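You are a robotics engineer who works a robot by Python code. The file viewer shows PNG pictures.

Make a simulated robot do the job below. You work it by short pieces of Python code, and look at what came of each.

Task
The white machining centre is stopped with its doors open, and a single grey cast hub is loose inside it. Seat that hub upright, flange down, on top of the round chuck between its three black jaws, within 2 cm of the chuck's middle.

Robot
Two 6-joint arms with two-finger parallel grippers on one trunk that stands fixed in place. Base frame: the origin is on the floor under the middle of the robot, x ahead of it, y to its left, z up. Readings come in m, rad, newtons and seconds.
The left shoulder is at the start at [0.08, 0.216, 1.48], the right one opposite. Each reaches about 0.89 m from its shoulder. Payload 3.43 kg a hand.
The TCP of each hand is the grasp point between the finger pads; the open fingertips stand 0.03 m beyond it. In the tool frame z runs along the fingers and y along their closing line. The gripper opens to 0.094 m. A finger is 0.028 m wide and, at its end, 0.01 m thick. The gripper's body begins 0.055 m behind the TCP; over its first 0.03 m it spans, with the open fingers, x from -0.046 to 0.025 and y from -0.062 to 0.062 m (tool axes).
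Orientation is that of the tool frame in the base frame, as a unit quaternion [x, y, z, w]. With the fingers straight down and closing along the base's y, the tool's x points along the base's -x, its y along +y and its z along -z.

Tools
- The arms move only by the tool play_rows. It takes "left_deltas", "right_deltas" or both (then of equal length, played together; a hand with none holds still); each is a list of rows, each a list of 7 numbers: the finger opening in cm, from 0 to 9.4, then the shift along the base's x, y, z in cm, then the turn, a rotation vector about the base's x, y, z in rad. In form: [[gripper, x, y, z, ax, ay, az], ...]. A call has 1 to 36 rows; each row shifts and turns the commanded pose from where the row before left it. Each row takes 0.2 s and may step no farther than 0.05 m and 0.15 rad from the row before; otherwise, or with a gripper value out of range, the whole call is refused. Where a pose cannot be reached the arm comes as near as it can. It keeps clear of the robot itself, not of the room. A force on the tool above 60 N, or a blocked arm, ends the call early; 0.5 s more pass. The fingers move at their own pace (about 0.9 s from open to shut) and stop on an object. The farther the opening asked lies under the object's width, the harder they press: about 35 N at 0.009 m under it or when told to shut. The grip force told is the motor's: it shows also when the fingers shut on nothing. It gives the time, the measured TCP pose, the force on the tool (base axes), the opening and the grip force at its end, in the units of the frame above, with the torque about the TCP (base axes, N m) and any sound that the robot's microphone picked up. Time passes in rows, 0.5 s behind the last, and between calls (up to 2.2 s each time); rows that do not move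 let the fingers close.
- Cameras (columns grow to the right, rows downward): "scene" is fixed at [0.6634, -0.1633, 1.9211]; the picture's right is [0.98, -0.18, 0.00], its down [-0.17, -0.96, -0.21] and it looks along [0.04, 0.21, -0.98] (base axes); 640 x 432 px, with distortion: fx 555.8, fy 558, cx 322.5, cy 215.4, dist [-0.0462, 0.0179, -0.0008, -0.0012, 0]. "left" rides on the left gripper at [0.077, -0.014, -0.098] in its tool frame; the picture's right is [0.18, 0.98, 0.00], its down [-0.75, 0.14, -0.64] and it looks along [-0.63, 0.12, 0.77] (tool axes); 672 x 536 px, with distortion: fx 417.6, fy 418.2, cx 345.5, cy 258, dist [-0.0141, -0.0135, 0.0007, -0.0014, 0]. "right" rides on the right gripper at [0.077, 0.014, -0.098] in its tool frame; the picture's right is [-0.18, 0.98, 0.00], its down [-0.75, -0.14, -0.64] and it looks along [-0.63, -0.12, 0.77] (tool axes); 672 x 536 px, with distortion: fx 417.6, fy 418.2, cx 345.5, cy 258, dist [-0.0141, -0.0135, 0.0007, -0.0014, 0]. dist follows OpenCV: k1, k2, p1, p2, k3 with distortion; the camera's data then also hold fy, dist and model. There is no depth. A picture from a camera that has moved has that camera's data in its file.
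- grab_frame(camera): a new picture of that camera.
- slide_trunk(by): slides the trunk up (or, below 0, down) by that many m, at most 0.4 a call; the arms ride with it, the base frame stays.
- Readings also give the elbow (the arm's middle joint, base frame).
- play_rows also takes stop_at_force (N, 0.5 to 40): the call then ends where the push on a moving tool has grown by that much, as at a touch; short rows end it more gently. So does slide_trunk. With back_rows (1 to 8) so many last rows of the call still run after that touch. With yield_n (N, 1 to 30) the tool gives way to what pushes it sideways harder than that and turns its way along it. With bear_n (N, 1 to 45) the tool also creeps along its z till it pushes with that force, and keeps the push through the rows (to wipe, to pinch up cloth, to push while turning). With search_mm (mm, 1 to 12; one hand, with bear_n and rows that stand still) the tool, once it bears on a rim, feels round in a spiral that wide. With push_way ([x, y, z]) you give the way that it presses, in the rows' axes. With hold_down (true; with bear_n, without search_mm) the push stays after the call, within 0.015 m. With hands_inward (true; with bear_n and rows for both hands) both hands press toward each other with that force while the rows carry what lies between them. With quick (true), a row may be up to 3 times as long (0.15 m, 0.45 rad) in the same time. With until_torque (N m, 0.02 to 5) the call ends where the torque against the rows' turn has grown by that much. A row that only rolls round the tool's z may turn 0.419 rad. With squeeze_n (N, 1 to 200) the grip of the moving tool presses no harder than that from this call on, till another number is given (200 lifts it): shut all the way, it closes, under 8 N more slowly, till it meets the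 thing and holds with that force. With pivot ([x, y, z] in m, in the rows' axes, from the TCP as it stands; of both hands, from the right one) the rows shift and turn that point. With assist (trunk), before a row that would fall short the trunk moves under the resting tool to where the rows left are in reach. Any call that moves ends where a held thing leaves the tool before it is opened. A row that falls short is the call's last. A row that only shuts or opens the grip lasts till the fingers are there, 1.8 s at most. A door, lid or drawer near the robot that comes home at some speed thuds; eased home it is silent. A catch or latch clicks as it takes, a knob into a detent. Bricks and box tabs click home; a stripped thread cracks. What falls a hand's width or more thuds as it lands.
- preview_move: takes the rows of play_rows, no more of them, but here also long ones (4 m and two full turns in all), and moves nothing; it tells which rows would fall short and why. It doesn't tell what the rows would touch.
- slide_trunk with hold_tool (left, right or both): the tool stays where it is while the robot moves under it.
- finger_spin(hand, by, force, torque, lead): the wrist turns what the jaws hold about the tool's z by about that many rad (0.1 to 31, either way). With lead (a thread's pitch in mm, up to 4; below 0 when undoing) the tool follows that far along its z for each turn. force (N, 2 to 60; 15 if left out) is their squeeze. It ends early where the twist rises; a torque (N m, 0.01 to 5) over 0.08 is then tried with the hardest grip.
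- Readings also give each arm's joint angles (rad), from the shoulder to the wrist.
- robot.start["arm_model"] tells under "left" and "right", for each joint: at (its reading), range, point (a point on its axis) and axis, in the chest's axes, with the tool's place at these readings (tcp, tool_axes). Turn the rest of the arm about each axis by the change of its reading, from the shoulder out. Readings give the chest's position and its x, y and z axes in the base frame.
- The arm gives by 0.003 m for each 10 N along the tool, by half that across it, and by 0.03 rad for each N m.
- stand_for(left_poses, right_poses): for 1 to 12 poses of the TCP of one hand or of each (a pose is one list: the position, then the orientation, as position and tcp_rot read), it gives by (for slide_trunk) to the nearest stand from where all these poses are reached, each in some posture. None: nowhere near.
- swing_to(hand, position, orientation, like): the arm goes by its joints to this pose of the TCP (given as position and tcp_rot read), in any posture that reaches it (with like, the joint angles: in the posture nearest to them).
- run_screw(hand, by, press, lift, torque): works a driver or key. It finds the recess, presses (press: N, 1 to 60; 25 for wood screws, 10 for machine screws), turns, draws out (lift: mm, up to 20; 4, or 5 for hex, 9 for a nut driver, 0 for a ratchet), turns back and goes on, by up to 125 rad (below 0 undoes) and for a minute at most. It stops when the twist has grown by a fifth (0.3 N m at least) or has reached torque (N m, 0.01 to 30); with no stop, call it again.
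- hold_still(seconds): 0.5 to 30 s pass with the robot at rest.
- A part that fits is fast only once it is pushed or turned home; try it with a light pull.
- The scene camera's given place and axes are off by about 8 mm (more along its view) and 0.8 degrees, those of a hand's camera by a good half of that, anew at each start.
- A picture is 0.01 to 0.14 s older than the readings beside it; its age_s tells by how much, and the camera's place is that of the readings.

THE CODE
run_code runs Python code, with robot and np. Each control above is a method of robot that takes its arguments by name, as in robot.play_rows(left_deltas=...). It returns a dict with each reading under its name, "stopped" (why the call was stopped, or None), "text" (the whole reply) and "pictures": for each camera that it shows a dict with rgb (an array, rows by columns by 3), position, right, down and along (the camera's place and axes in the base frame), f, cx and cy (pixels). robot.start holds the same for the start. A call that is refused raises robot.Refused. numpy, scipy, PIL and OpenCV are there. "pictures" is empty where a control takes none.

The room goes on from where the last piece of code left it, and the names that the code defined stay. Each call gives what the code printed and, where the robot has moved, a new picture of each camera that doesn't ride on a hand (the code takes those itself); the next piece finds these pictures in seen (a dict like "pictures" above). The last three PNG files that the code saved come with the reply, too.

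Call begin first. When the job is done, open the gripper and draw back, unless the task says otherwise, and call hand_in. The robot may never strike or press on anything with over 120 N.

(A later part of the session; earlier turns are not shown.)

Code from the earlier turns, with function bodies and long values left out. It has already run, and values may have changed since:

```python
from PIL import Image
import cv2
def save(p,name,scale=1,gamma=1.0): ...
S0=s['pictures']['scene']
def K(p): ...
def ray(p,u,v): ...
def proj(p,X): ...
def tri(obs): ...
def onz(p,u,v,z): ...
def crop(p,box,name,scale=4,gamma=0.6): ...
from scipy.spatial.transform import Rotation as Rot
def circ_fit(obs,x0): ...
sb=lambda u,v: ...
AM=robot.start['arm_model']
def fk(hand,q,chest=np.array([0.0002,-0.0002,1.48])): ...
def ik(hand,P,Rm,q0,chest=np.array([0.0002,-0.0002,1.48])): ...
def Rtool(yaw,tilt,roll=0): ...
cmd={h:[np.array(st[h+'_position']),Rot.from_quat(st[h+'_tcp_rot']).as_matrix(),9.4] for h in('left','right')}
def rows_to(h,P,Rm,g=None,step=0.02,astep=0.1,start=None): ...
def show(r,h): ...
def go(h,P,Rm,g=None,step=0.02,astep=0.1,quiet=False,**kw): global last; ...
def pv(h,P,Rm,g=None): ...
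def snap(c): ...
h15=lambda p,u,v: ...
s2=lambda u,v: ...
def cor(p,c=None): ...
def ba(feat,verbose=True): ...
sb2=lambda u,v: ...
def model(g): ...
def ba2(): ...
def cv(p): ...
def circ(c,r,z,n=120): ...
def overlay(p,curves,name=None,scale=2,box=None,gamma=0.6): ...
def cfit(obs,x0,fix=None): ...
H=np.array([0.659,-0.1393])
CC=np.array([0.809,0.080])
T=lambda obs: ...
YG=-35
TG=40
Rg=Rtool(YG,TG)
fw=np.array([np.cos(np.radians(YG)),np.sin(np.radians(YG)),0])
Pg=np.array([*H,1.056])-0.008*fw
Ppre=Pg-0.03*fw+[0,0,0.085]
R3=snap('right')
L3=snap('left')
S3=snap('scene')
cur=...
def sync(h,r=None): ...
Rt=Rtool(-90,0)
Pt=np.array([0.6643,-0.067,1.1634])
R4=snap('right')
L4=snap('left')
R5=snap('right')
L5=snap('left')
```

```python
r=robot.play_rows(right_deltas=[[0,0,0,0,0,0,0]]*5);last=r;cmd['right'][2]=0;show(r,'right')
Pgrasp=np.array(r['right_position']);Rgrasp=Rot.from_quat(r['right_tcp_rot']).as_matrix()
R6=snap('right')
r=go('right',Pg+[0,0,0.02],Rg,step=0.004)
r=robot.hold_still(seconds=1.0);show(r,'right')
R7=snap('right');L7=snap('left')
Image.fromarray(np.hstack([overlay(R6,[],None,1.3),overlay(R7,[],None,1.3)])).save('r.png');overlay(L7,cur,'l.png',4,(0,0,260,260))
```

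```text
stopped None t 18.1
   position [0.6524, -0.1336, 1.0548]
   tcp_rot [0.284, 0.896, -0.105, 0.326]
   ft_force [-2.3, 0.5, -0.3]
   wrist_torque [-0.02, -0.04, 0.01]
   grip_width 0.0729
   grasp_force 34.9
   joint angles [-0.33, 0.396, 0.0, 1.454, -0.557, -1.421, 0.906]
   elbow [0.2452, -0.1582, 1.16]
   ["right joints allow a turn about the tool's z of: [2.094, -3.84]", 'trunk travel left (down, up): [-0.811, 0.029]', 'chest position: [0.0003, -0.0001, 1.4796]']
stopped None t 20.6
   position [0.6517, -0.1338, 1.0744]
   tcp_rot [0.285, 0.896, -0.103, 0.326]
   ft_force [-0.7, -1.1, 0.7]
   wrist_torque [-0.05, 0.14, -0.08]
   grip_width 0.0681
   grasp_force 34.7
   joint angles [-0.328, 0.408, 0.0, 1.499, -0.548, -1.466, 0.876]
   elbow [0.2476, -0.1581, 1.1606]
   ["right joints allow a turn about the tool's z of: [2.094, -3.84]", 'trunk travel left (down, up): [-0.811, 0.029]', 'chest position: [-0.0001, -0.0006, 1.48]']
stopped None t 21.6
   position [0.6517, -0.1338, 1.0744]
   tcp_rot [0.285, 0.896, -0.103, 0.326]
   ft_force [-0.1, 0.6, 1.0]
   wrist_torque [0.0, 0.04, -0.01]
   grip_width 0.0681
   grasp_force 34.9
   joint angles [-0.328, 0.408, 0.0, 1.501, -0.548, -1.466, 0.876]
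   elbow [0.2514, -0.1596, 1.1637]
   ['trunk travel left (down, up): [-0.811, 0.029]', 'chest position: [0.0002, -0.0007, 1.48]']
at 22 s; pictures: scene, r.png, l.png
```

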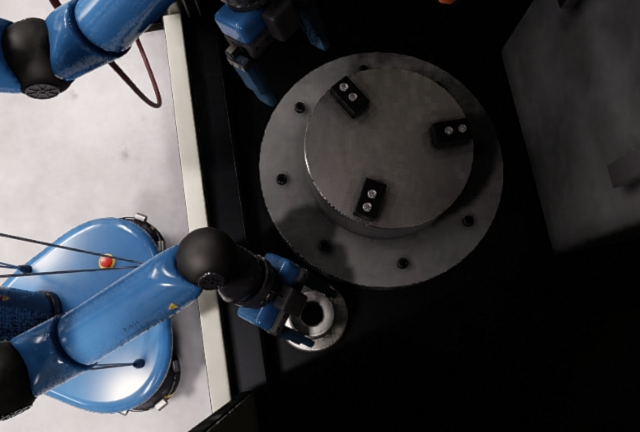

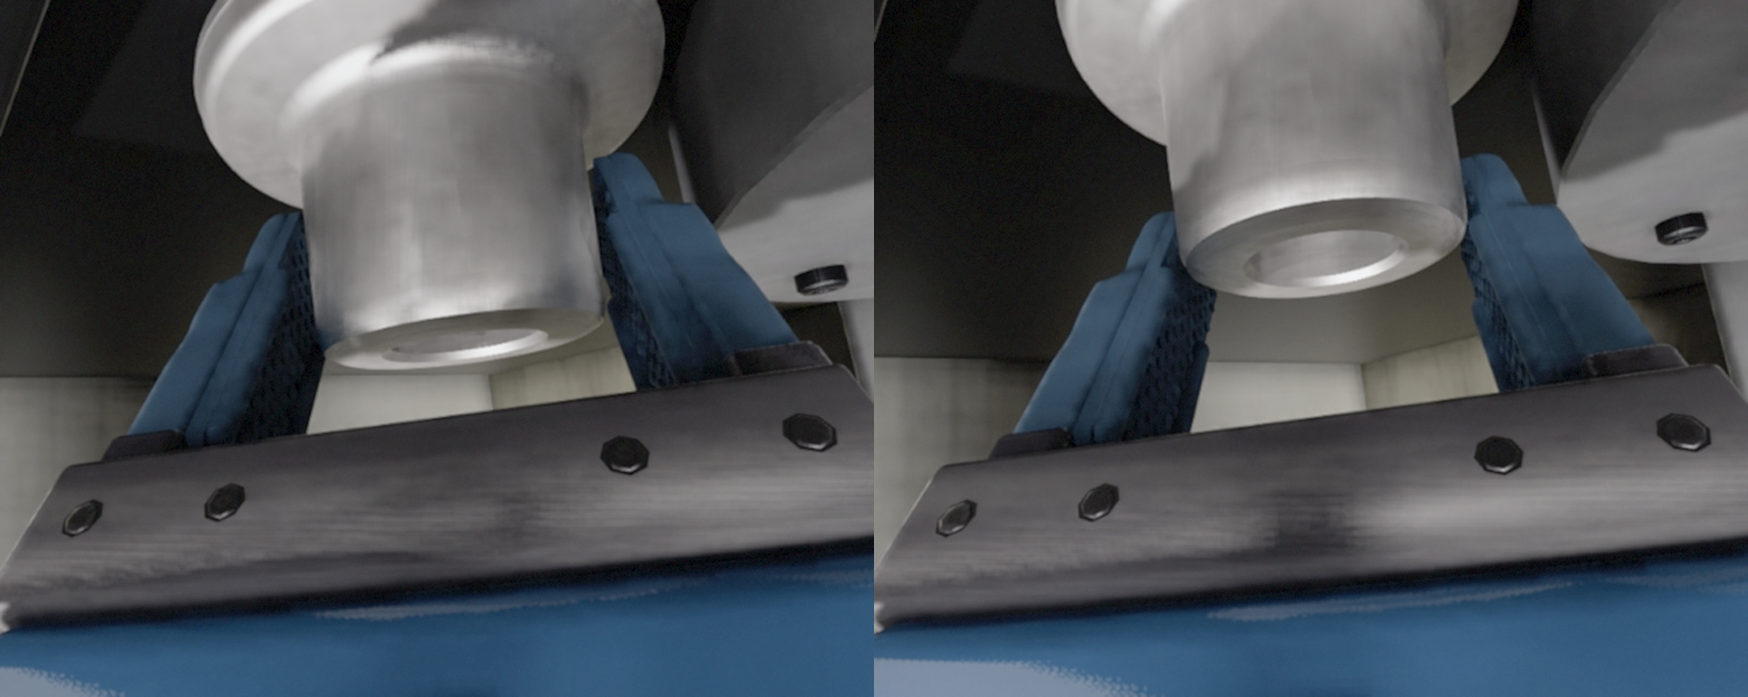

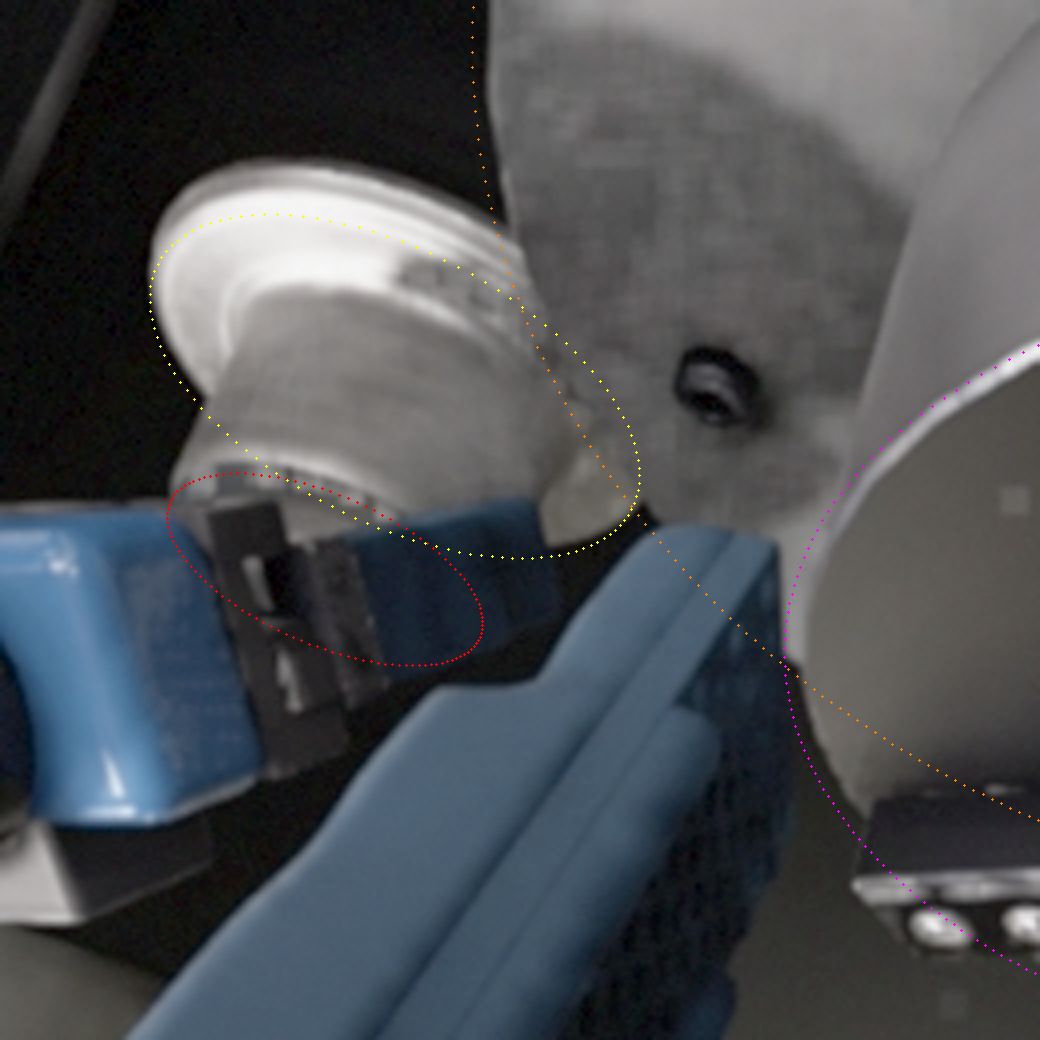

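```python
def grip(h,g,n=5,**kw):
    global last
    r=robot.play_rows(**{h+'_deltas':[[g,0,0,0,0,0,0]]*n},**kw);last=r;cmd[h][2]=g;return r
def brief(r,h='right'):
    print(r['t'],r[h+'_position'],'F',r[h+'_ft_force'],'T',r[h+'_wrist_torque'],'w',r[h+'_grip_width'],r[h+'_grasp_force'],r['stopped'],[l for l in r['text'].split('\n') if not l.startswith(('left_','right_','t:','chest','trunk','right joints','left joints'))])
brief(grip('right',8.5))
brief(go('right',Pg+[0,0,-0.002],Rg,step=0.005,stop_at_force=4,quiet=True))
brief(grip('right',0,8))
brief(robot.hold_still(seconds=1.0))
for i in range(6):
    brief(go('right',cmd['right'][0]+[0,0,0.001],Rg,quiet=True))
brief(robot.hold_still(seconds=1.0))
R8=snap('right');overlay(R8,cur,'r.png',2)
```

```text
23.1 [0.6521, -0.1337, 1.074] F [0.8, 0.3, -0.6] T [0.0, -0.03, 0.0] w 0.0854 0.0 None []
24.7 [0.6522, -0.1335, 1.0521] F [-0.5, -0.4, -0.1] T [0.01, -0.01, 0.01] w 0.0854 0.0 None []
26.8 [0.6527, -0.1333, 1.0539] F [-1.5, -2.5, 1.2] T [0.01, 0.01, 0.03] w 0.0726 34.7 None []
27.8 [0.6527, -0.1333, 1.0539] F [-1.2, -2.6, 1.4] T [0.01, 0.01, 0.0] w 0.0726 35.1 None []
28.1 [0.6527, -0.1333, 1.0539] F [-2.3, -2.3, -0.5] T [0.05, -0.12, 0.12] w 0.0726 35.0 None []
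28.4 [0.6527, -0.1333, 1.0539] F [-1.1, -2.7, -2.1] T [0.04, -0.12, 0.06] w 0.0726 34.8 None []
28.9 [0.6527, -0.1333, 1.0539] F [0.9, -2.1, -4.4] T [-0.12, -0.09, -0.08] w 0.0726 35.2 None []
29.2 [0.6526, -0.1333, 1.0539] F [-1.2, -2.3, -7.2] T [0.05, -0.1, 0.05] w 0.0726 35.3 None []
29.5 [0.6526, -0.1333, 1.0539] F [-1.7, -1.1, -10.0] T [0.04, -0.03, -0.05] w 0.0726 34.9 None []
29.8 [0.6526, -0.1333, 1.0539] F [-4.1, -0.9, -12.7] T [0.09, -0.06, 0.02] w 0.0726 34.8 None []
30.8 [0.6546, -0.1333, 1.0536] F [-0.5, 0.1, -17.7] T [0.08, 0.09, -0.02] w 0.0726 34.8 None []
at 31 s; pictures: scene, r.png
```

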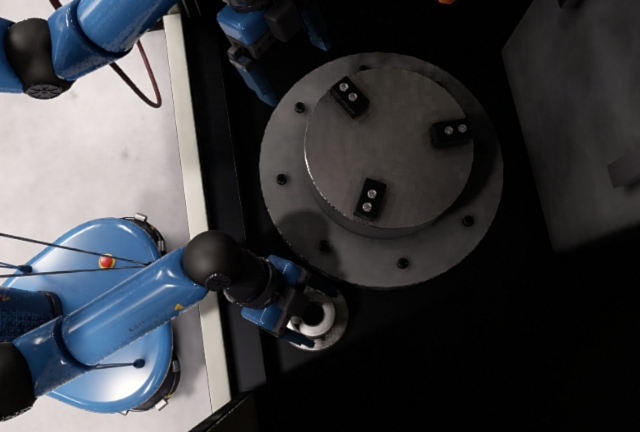

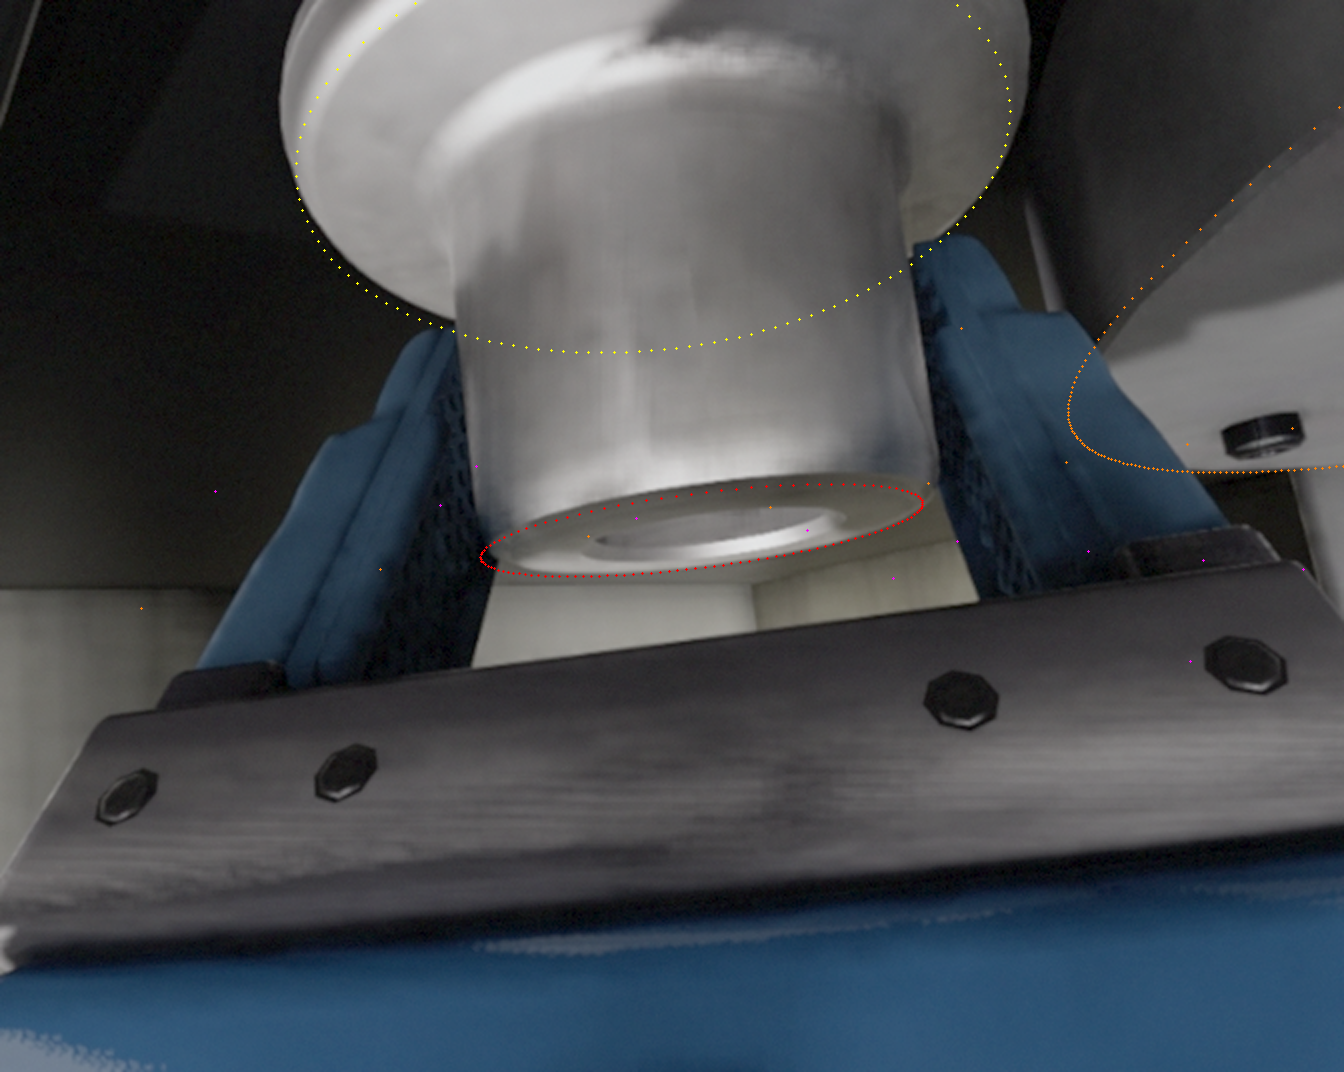

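```python
for i in range(5):
    brief(go('right',cmd['right'][0]+[0,0,0.001],Rg,quiet=True))
    brief(robot.hold_still(seconds=0.7))
brief(robot.hold_still(seconds=3.0))
R9=snap('right');L9=snap('left')
Image.fromarray(np.hstack([overlay(R8,[],None,1.3),overlay(R9,[],None,1.3)])).save('r.png');overlay(L9,cur,'l.png',4,(0,0,260,260))
```

```text
31.4 [0.6549, -0.1333, 1.0536] F [0.6, -0.1, -17.8] T [0.18, -0.05, -0.02] w 0.0726 34.9 None []
32.1 [0.6548, -0.1332, 1.0536] F [0.2, -0.3, -17.8] T [0.14, 0.21, -0.01] w 0.0726 35.4 None []
32.7 [0.655, -0.1337, 1.0536] F [0.4, -0.6, -21.2] T [0.09, 0.0, -0.05] w 0.0726 35.1 None []
33.4 [0.6549, -0.1335, 1.0536] F [-0.1, 0.4, -21.7] T [0.11, 0.11, 0.01] w 0.0726 35.0 None []
34.1 [0.6558, -0.1359, 1.0545] F [1.0, -0.3, -21.9] T [0.06, 0.12, 0.02] w 0.0726 34.5 None []
34.8 [0.6558, -0.1359, 1.0544] F [-0.3, -0.6, -21.6] T [0.09, 0.1, -0.02] w 0.0726 35.1 None []
35.3 [0.6556, -0.1356, 1.0549] F [0.9, -0.1, -23.4] T [0.08, 0.13, -0.02] w 0.0726 35.4 None []
36.0 [0.6557, -0.1355, 1.055] F [-0.7, 0.0, -22.6] T [0.07, 0.09, 0.0] w 0.0726 34.8 None []
36.5 [0.655, -0.1348, 1.0571] F [-0.8, -0.3, -23.6] T [0.11, 0.11, 0.01] w 0.0726 35.3 None []
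37.2 [0.655, -0.1347, 1.0571] F [0.1, 0.4, -22.2] T [0.09, 0.09, -0.01] w 0.0726 34.7 None []
40.2 [0.655, -0.1347, 1.0571] F [0.1, -0.3, -22.6] T [0.08, 0.18, -0.01] w 0.0726 35.1 None []
at 40 s; pictures: scene, r.png, l.png
```

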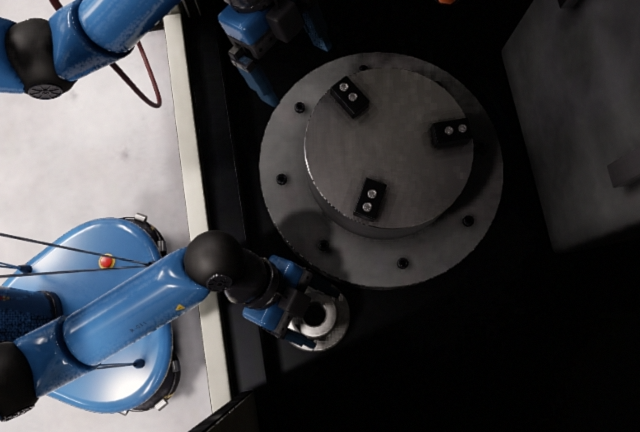

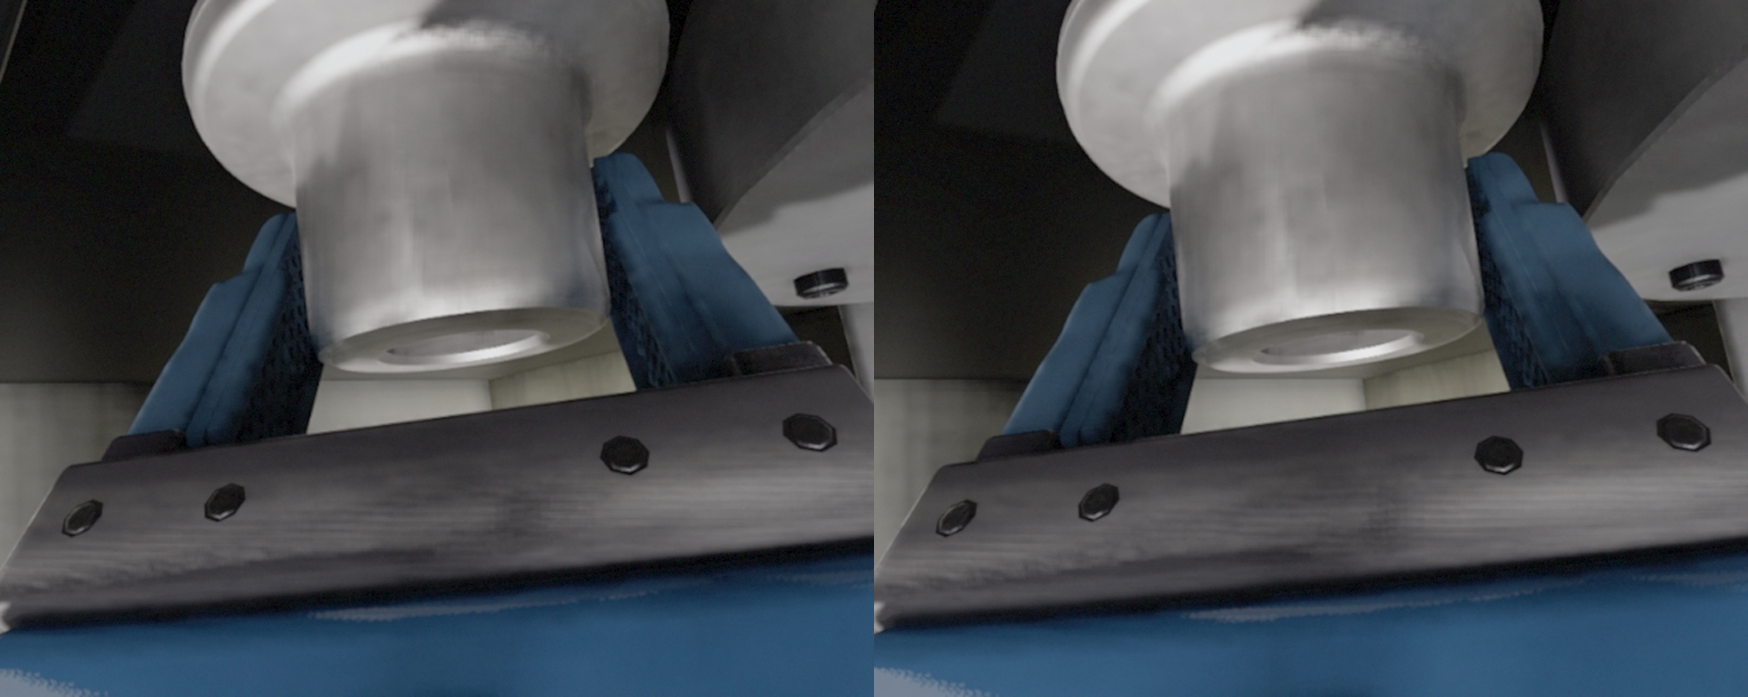

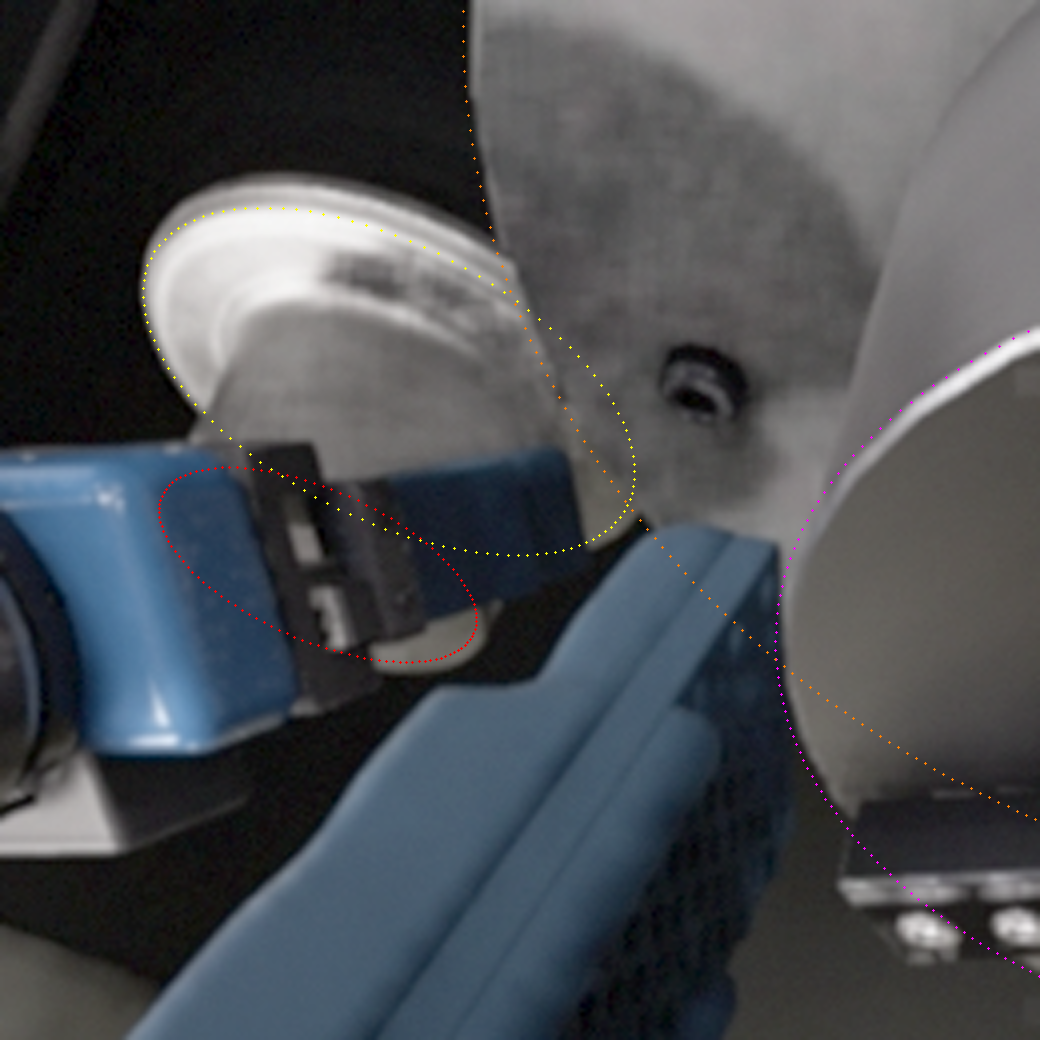

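```python
for s_ in (33,31,29,27,25,23,21,19,17):
    r=grip('right',0,5,squeeze_n=s_);print(s_,end=' ');brief(r)
    if r['right_ft_force'][2]>-19 or r['right_grip_width']<0.072: break
r=grip('right',0,5,squeeze_n=200);brief(r)
R10=snap('right')
Image.fromarray(np.hstack([overlay(R9,[],None,1.3),overlay(R10,[],None,1.3)])).save('r.png')
```

```text
33 41.3 [0.655, -0.1347, 1.0571] F [0.5, -0.2, -23.9] T [0.1, 0.13, 0.02] w 0.0726 35.4 None []
31 42.4 [0.655, -0.1347, 1.0571] F [0.1, 0.2, -23.4] T [0.11, 0.15, -0.01] w 0.0726 35.0 None []
29 43.5 [0.655, -0.1347, 1.0571] F [-0.1, 0.0, -22.6] T [0.09, 0.13, 0.0] w 0.0726 35.1 None []
27 44.6 [0.655, -0.1347, 1.0571] F [-0.4, 0.6, -23.2] T [0.09, 0.12, 0.01] w 0.0726 35.2 None []
25 45.7 [0.6548, -0.1342, 1.0585] F [1.8, -0.7, -17.3] T [0.1, 0.14, -0.02] w 0.0727 21.2 None []
46.8 [0.6544, -0.1342, 1.0587] F [1.4, 0.4, -17.7] T [0.19, 0.16, -0.06] w 0.0726 34.6 None []
at 47 s; pictures: scene, r.png
```

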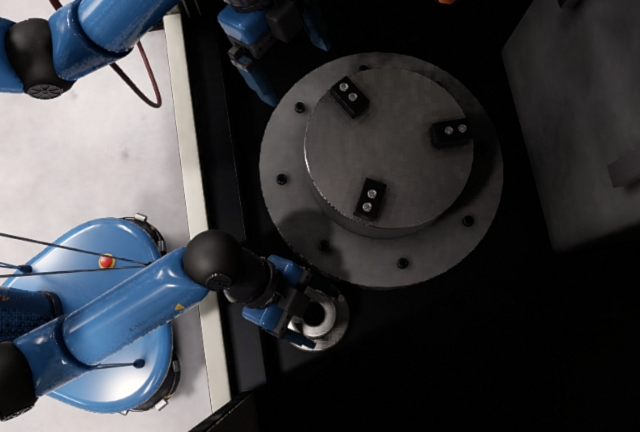

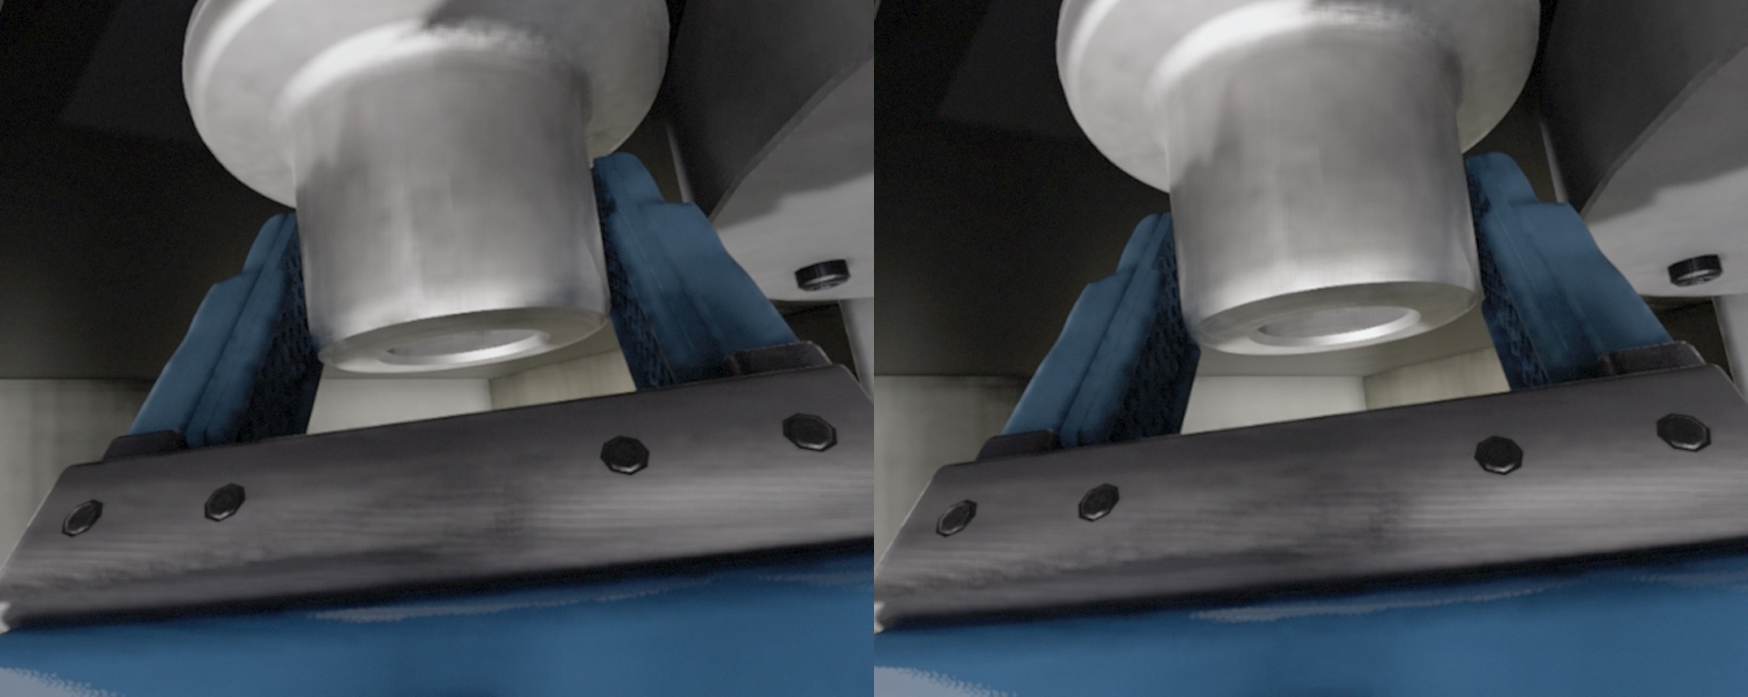

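```python
brief(go('right',cmd['right'][0]+[0,0,-0.006],Rg,step=0.002,quiet=True))
brief(grip('right',8.3))
print(cmd['right'][0])
P=cmd['right'][0].copy();P[2]=1.040
brief(go('right',P,Rg,step=0.002,stop_at_force=4,quiet=True))
R11=snap('right');L11=snap('left')
overlay(R11,cur,'r.png',2);overlay(L11,cur,'l.png',4,(0,0,260,260))
```

```text
48.0 [0.6543, -0.1343, 1.0586] F [4.7, -1.0, -4.0] T [0.01, 0.14, 0.01] w 0.0726 35.2 None []
49.9 [0.6525, -0.1347, 1.0594] F [-0.3, 0.2, 0.0] T [-0.02, 0.0, 0.02] w 0.0825 0.1 None []
[ 0.6524 -0.1347  1.059 ]
stopped stopped in row 10 (right hand): the force on the tool changed by as much as was asked; the commanded pose now lies on the row's line, as far along as the tool got t 52.7
   position [0.6519, -0.1335, 1.0412]
   tcp_rot [0.284, 0.895, -0.104, 0.327]
   ft_force [0.5, -0.5, 1.1]
   wrist_torque [0.05, -0.06, 0.0]
   grip_width 0.0825
   grasp_force 0.1
   joint angles [-0.33, 0.393, 0.0, 1.415, -0.562, -1.384, 0.93]
   elbow [0.243, -0.1599, 1.1564]
   ["right joints allow a turn about the tool's z of: [2.094, -3.84]", 'trunk travel left (down, up): [-0.811, 0.029]', 'chest position: [0.001, 0.0009, 1.4797]', "stopped in row 10 (right hand): the force on the tool changed by as much as was asked; the commanded pose now lies on the row's line, as far along as the tool got"]
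52.7 [0.6519, -0.1335, 1.0412] F [0.5, -0.5, 1.1] T [0.05, -0.06, 0.0] w 0.0825 0.1 stopped in row 10 (right hand): the force on the tool changed by as much as was asked; the commanded pose now lies on the row's line, as far along as the tool got ["stopped in row 10 (right hand): the force on the tool changed by as much as was asked; the commanded pose now lies on the row's line, as far along as the tool got"]
at 53 s; pictures: scene, r.png, l.png
```

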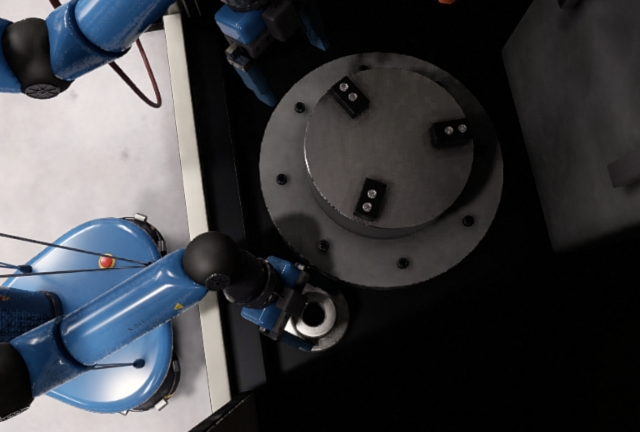

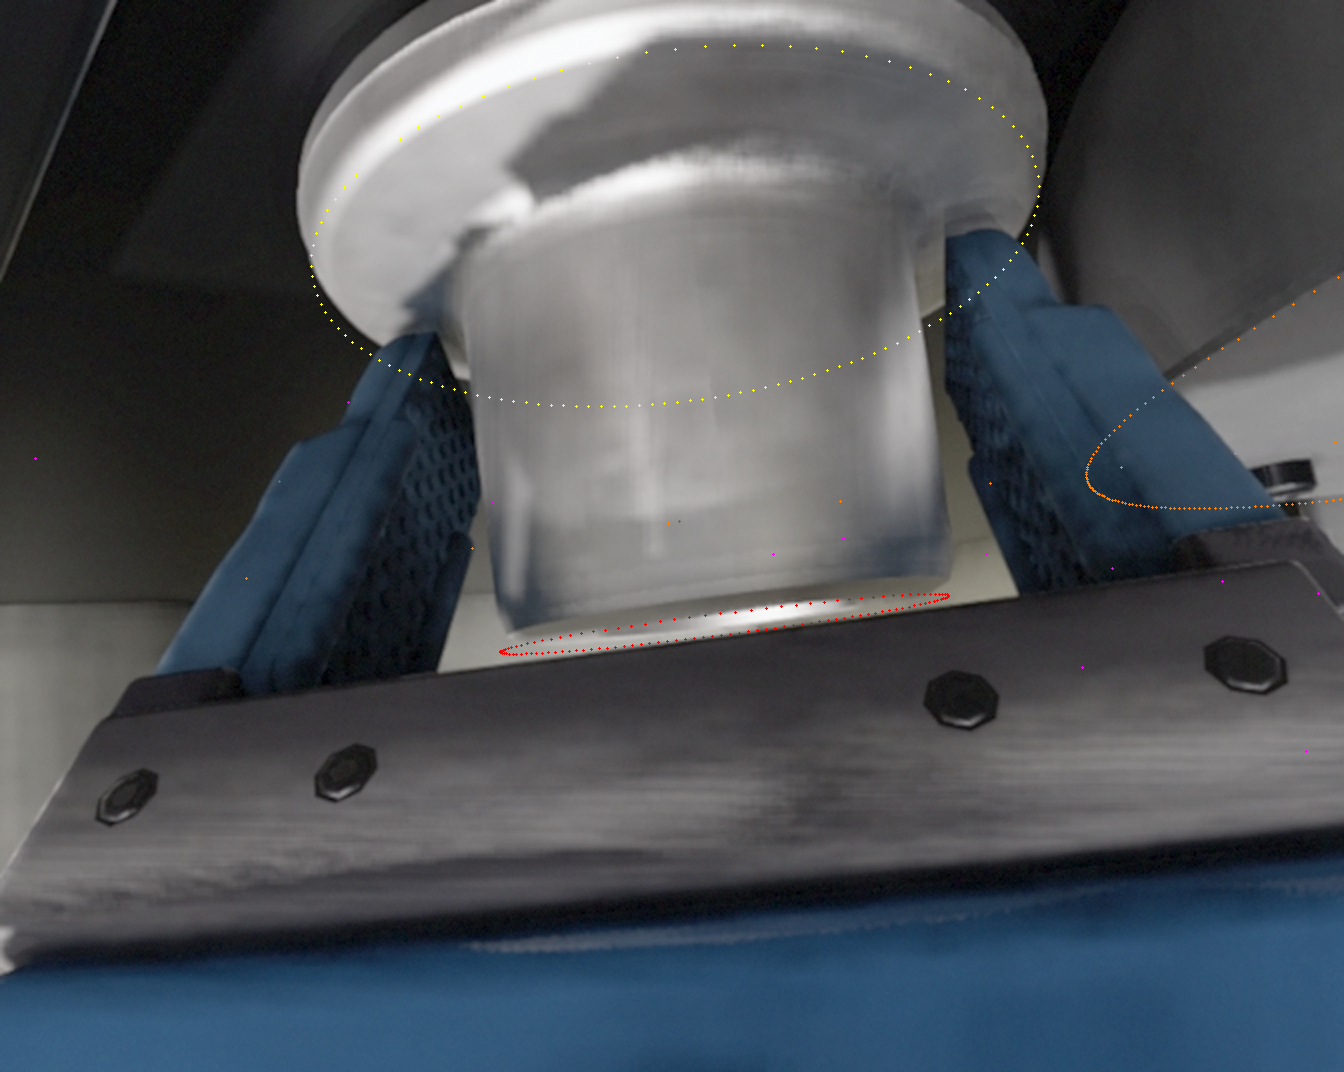

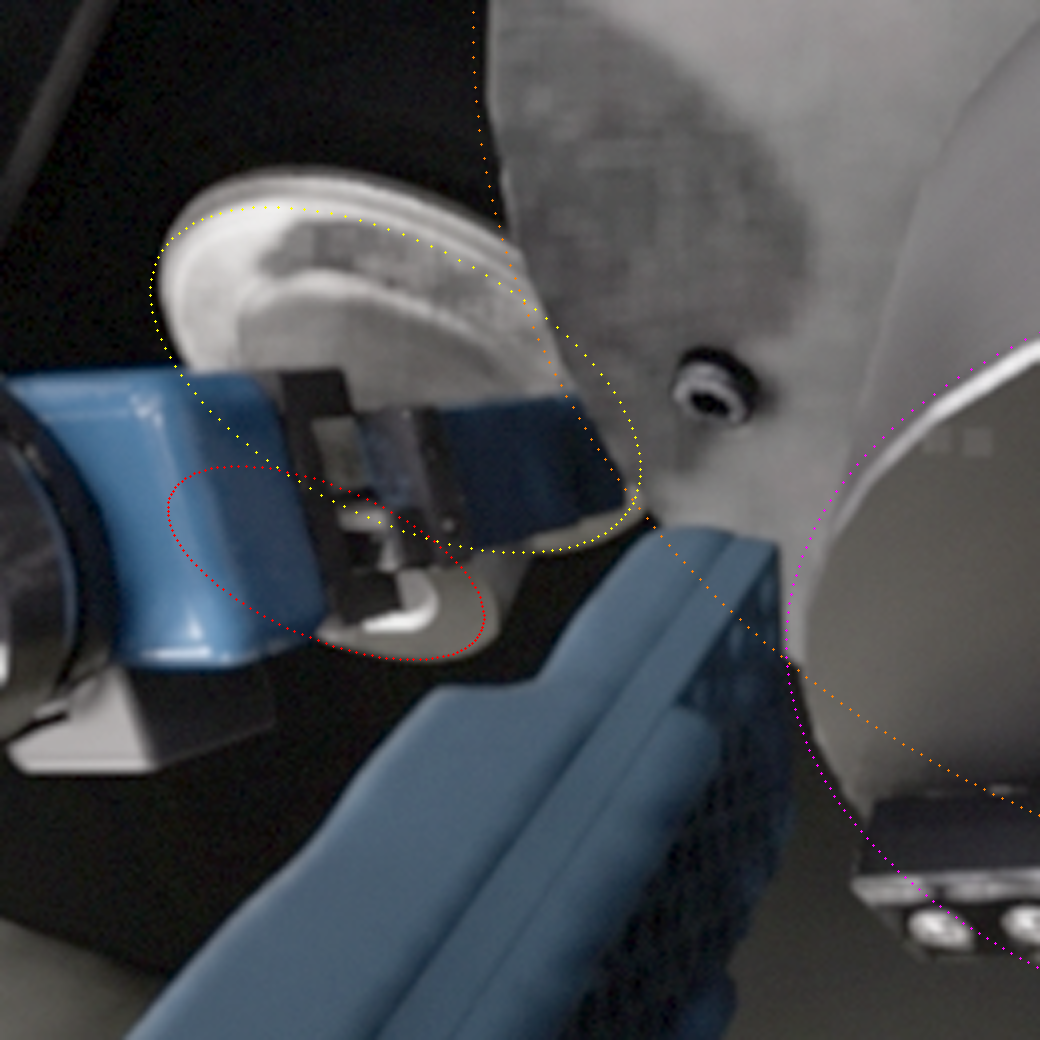

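```python
cmd['right'][1]=Rg
brief(go('right',cmd['right'][0]+[0,0,0.004],Rg,step=0.002,quiet=True))
brief(grip('right',0,10,squeeze_n=15))
brief(robot.hold_still(seconds=0.7))
for i in range(10):
    go('right',cmd['right'][0]+[0,0,0.0015],Rg,quiet=True)
    r=robot.hold_still(seconds=0.7);brief(r)
    if r['right_position'][2]>1.0495: break
R12=snap('right');overlay(R12,cur,'r.png',1.5)
```

```text
53.7 [0.6506, -0.134, 1.0453] F [0.3, 0.0, -0.2] T [0.02, 0.0, -0.01] w 0.0825 0.1 None []
56.6 [0.6504, -0.134, 1.0455] F [-1.0, 0.1, 1.0] T [0.0, 0.01, 0.03] w 0.0728 14.4 None []
57.3 [0.6504, -0.134, 1.0455] F [-0.8, 0.1, 0.5] T [-0.02, -0.03, 0.02] w 0.0728 14.4 None []
58.5 [0.6504, -0.134, 1.0455] F [-3.0, 0.7, -5.5] T [-0.01, -0.03, -0.03] w 0.0728 14.3 None []
59.6 [0.6504, -0.134, 1.0456] F [-3.3, 1.4, -7.2] T [0.07, -0.04, -0.02] w 0.0728 14.3 None []
60.8 [0.6504, -0.134, 1.0456] F [-3.3, 0.9, -10.3] T [0.1, -0.06, 0.04] w 0.0728 14.8 None []
61.9 [0.6512, -0.1327, 1.046] F [-3.6, 2.5, -12.4] T [0.06, 0.07, -0.05] w 0.0729 15.0 None []
63.1 [0.6534, -0.1337, 1.0473] F [-3.1, 1.9, -14.3] T [0.05, 0.03, 0.03] w 0.0728 14.4 None []
64.3 [0.6528, -0.1328, 1.0497] F [-2.6, 0.0, -14.0] T [0.08, 0.04, 0.02] w 0.0728 14.3 None []
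at 64 s; pictures: scene, r.png
```

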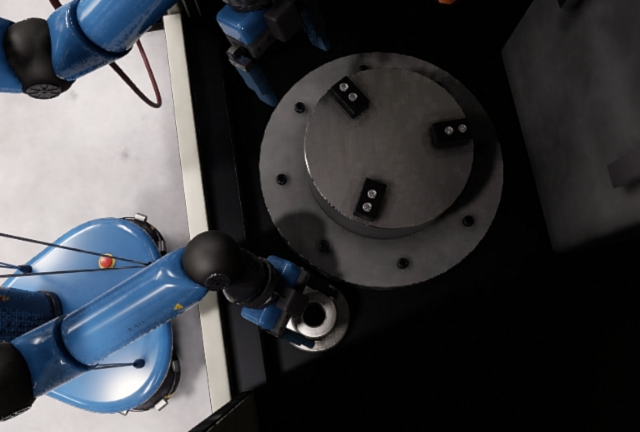

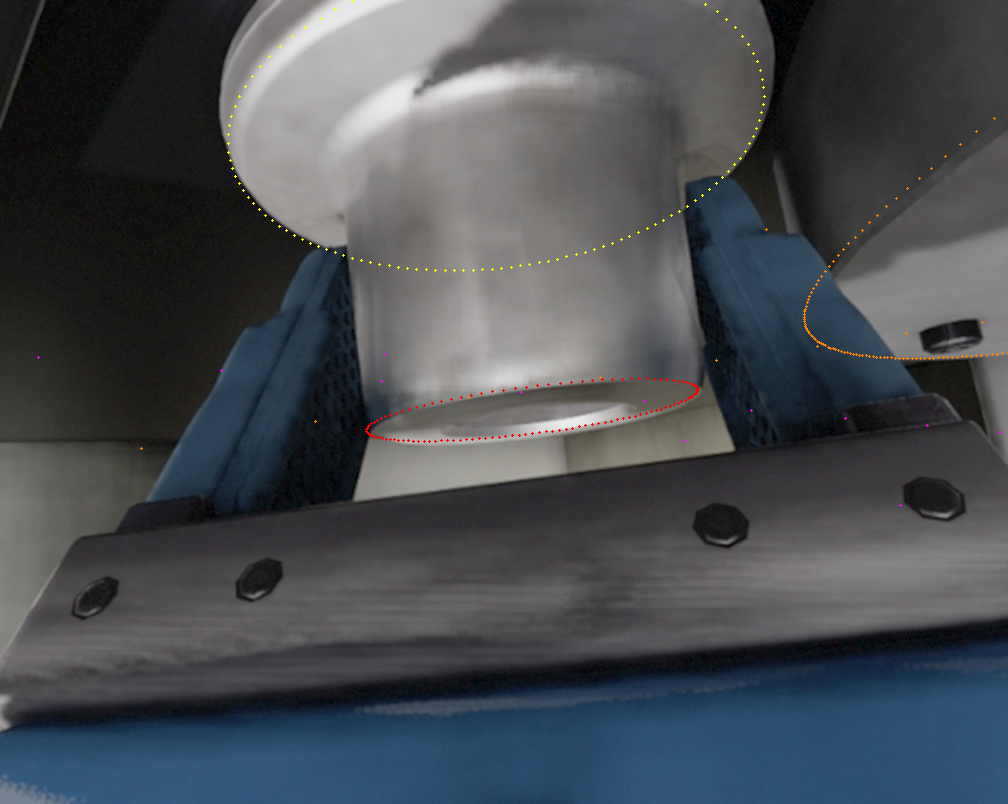

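```python
brief(go('right',cmd['right'][0]+[0,0,-0.005],Rg,step=0.002,quiet=True))
brief(grip('right',8.3,squeeze_n=200));sync('right');cmd['right'][1]=Rg
brief(go('right',[0.6525,-0.1345,1.0445],Rg,step=0.002,stop_at_force=4,quiet=True))
brief(grip('right',0,10))
r=robot.hold_still(seconds=0.7);brief(r)
Pgrasp=np.array(r['right_position']);Rgrasp=Rot.from_quat(r['right_tcp_rot']).as_matrix()
R13=snap('right')
brief(go('right',cmd['right'][0]+[0,0,0.014],Rg,step=0.001,quiet=True))
brief(robot.hold_still(seconds=1))
R14=snap('right')
Image.fromarray(np.hstack([overlay(R13,[],None,1.3),overlay(R14,[],None,1.3)])).save('r.png')
```

```text
65.4 [0.6529, -0.1328, 1.0498] F [0.4, -0.1, 1.0] T [-0.08, 0.07, -0.03] w 0.0728 14.5 None []
66.9 [0.652, -0.1342, 1.0472] F [-0.3, 0.4, 0.0] T [-0.01, 0.01, 0.03] w 0.0828 0.1 None []
67.5 [0.6525, -0.1331, 1.0461] F [0.0, 0.2, 0.1] T [0.0, -0.03, -0.01] w 0.0828 0.0 None []
70.1 [0.653, -0.1334, 1.0466] F [2.3, -0.7, 2.3] T [-0.02, -0.03, 0.02] w 0.0726 34.7 None []
70.8 [0.6529, -0.1334, 1.0466] F [2.2, -1.2, 2.1] T [0.03, 0.0, -0.01] w 0.0726 34.6 None []
74.4 [0.655, -0.1346, 1.0585] F [0.0, 0.0, -20.1] T [0.13, 0.21, 0.0] w 0.0726 34.8 None []
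75.4 [0.6539, -0.1335, 1.0584] F [-0.3, 0.1, -22.5] T [0.13, 0.16, -0.01] w 0.0726 34.4 None []
at 75 s; pictures: scene, r.png
```

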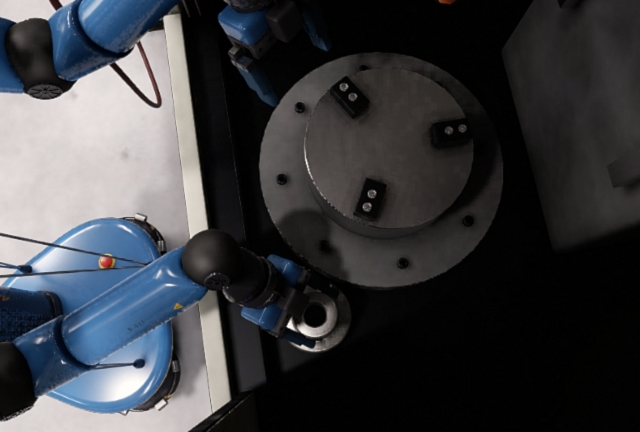

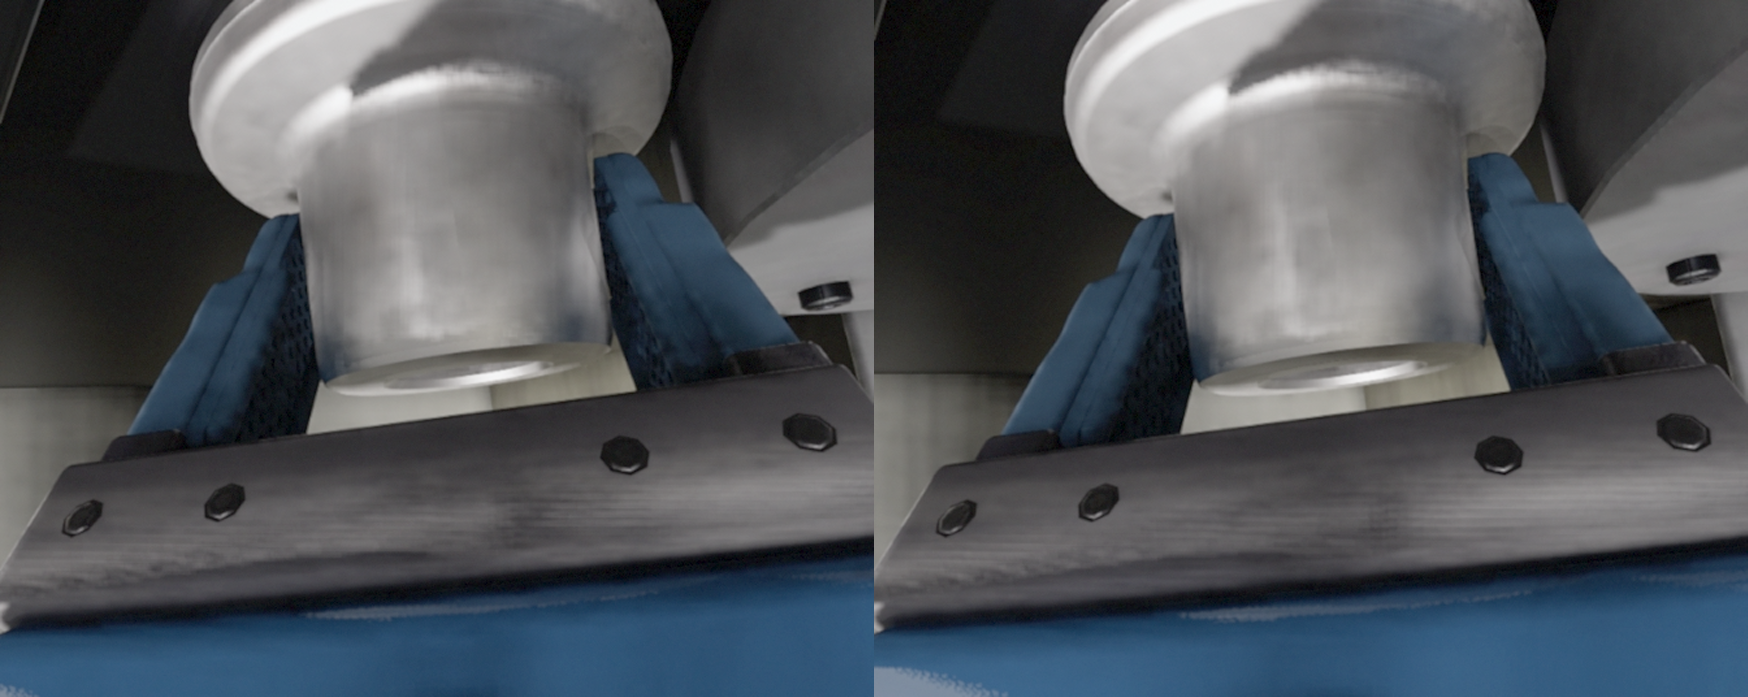

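```python
def slip(p,ref=None):
    ref=ref or R14
    out=[]
    for (x0,y0,x1,y1) in((135,30,200,150),(470,20,525,100)):
        f=lambda q:np.clip(cv2.GaussianBlur(q['rgb'].astype(np.float32).mean(2),(0,0),1),0,255)
        def e(q):
            g=f(q);return np.hypot(cv2.Sobel(g,cv2.CV_32F,1,0),cv2.Sobel(g,cv2.CV_32F,0,1))
        a=e(ref)[y0:y1,x0:x1];b=e(p)[y0-15:y1+15,x0-15:x1+15]
        m=cv2.matchTemplate(b,a,cv2.TM_CCOEFF_NORMED);_,mx,_,loc=cv2.minMaxLoc(m)
        out.append((loc[0]-15,loc[1]-15,round(mx,2)))
    return out
P0=cmd['right'][0].copy()
brief(go('right',P0+[0,0,-0.006],Rg,step=0.004,quiet=True));print(slip(snap('right')))
brief(go('right',P0+[0,0,0.002],Rg,step=0.004,quiet=True));print(slip(snap('right')))
brief(go('right',P0+[0,0,-0.004],Rg,step=0.002,quiet=True));print(slip(snap('right')))
sync('left')
Pl=np.array([0.655,0.225,1.245]);Rl=Rtool(-45,30)
q,e=ik('left',Pl,Rl,last['left_joint angles']);print(q.round(2),e,fk('left',q)[2][[3,5]])
pv('left',Pl,Rl)
r=go('left',Pl,Rl,step=0.005,astep=0.03);brief(r)
p=snap('right');print(slip(p));L15=snap('left')
overlay(L15,cur+[(circ(CC,.055,1.131),(0,255,0))],'l.png',1.5)
```

```text
76.9 [0.6519, -0.134, 1.0543] F [-0.4, -0.2, -23.3] T [0.14, 0.19, 0.01] w 0.0726 34.7 None []
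[(0, 0, 0.99), (0, 0, 0.98)]
77.8 [0.6519, -0.1345, 1.0622] F [0.0, 0.1, -22.2] T [0.13, 0.12, 0.03] w 0.0726 34.4 None []
[(0, 0, 1.0), (0, 0, 0.98)]
78.8 [0.6513, -0.1333, 1.0566] F [0.0, 0.3, -23.3] T [0.14, 0.16, 0.02] w 0.0726 34.8 None []
[(0, 0, 1.0), (0, 0, 0.98)]
[ 0.16  0.69  0.    1.67  0.46 -1.99 -0.68] 1.6131042899855952e-14 [[0.3352 0.2571 1.2239]
 [0.5825 0.2974 1.4225]]
every row is in reach
stopped None t 81.7
   position [0.654, 0.2248, 1.245]
   tcp_rot [0.367, 0.893, -0.098, 0.24]
   ft_force [-0.2, 0.0, -0.5]
   wrist_torque [-0.01, -0.03, 0.02]
   grip_width 0.094
   grasp_force 0.0
   joint angles [0.164, 0.684, 0.0, 1.689, 0.464, -1.998, -0.67]
   elbow [0.3342, 0.2618, 1.2234]
   ["left joints allow a turn about the tool's z of: [2.269, -3.665]", 'trunk travel left (down, up): [-0.811, 0.029]', 'chest position: [0.0048, -0.0006, 1.4796]']
81.7 [0.6511, -0.1329, 1.0565] F [-0.1, -0.5, -23.0] T [0.14, 0.18, 0.0] w 0.0726 34.5 None []
[(0, 0, 1.0), (0, 0, 0.95)]
at 82 s; pictures: scene, l.png
```

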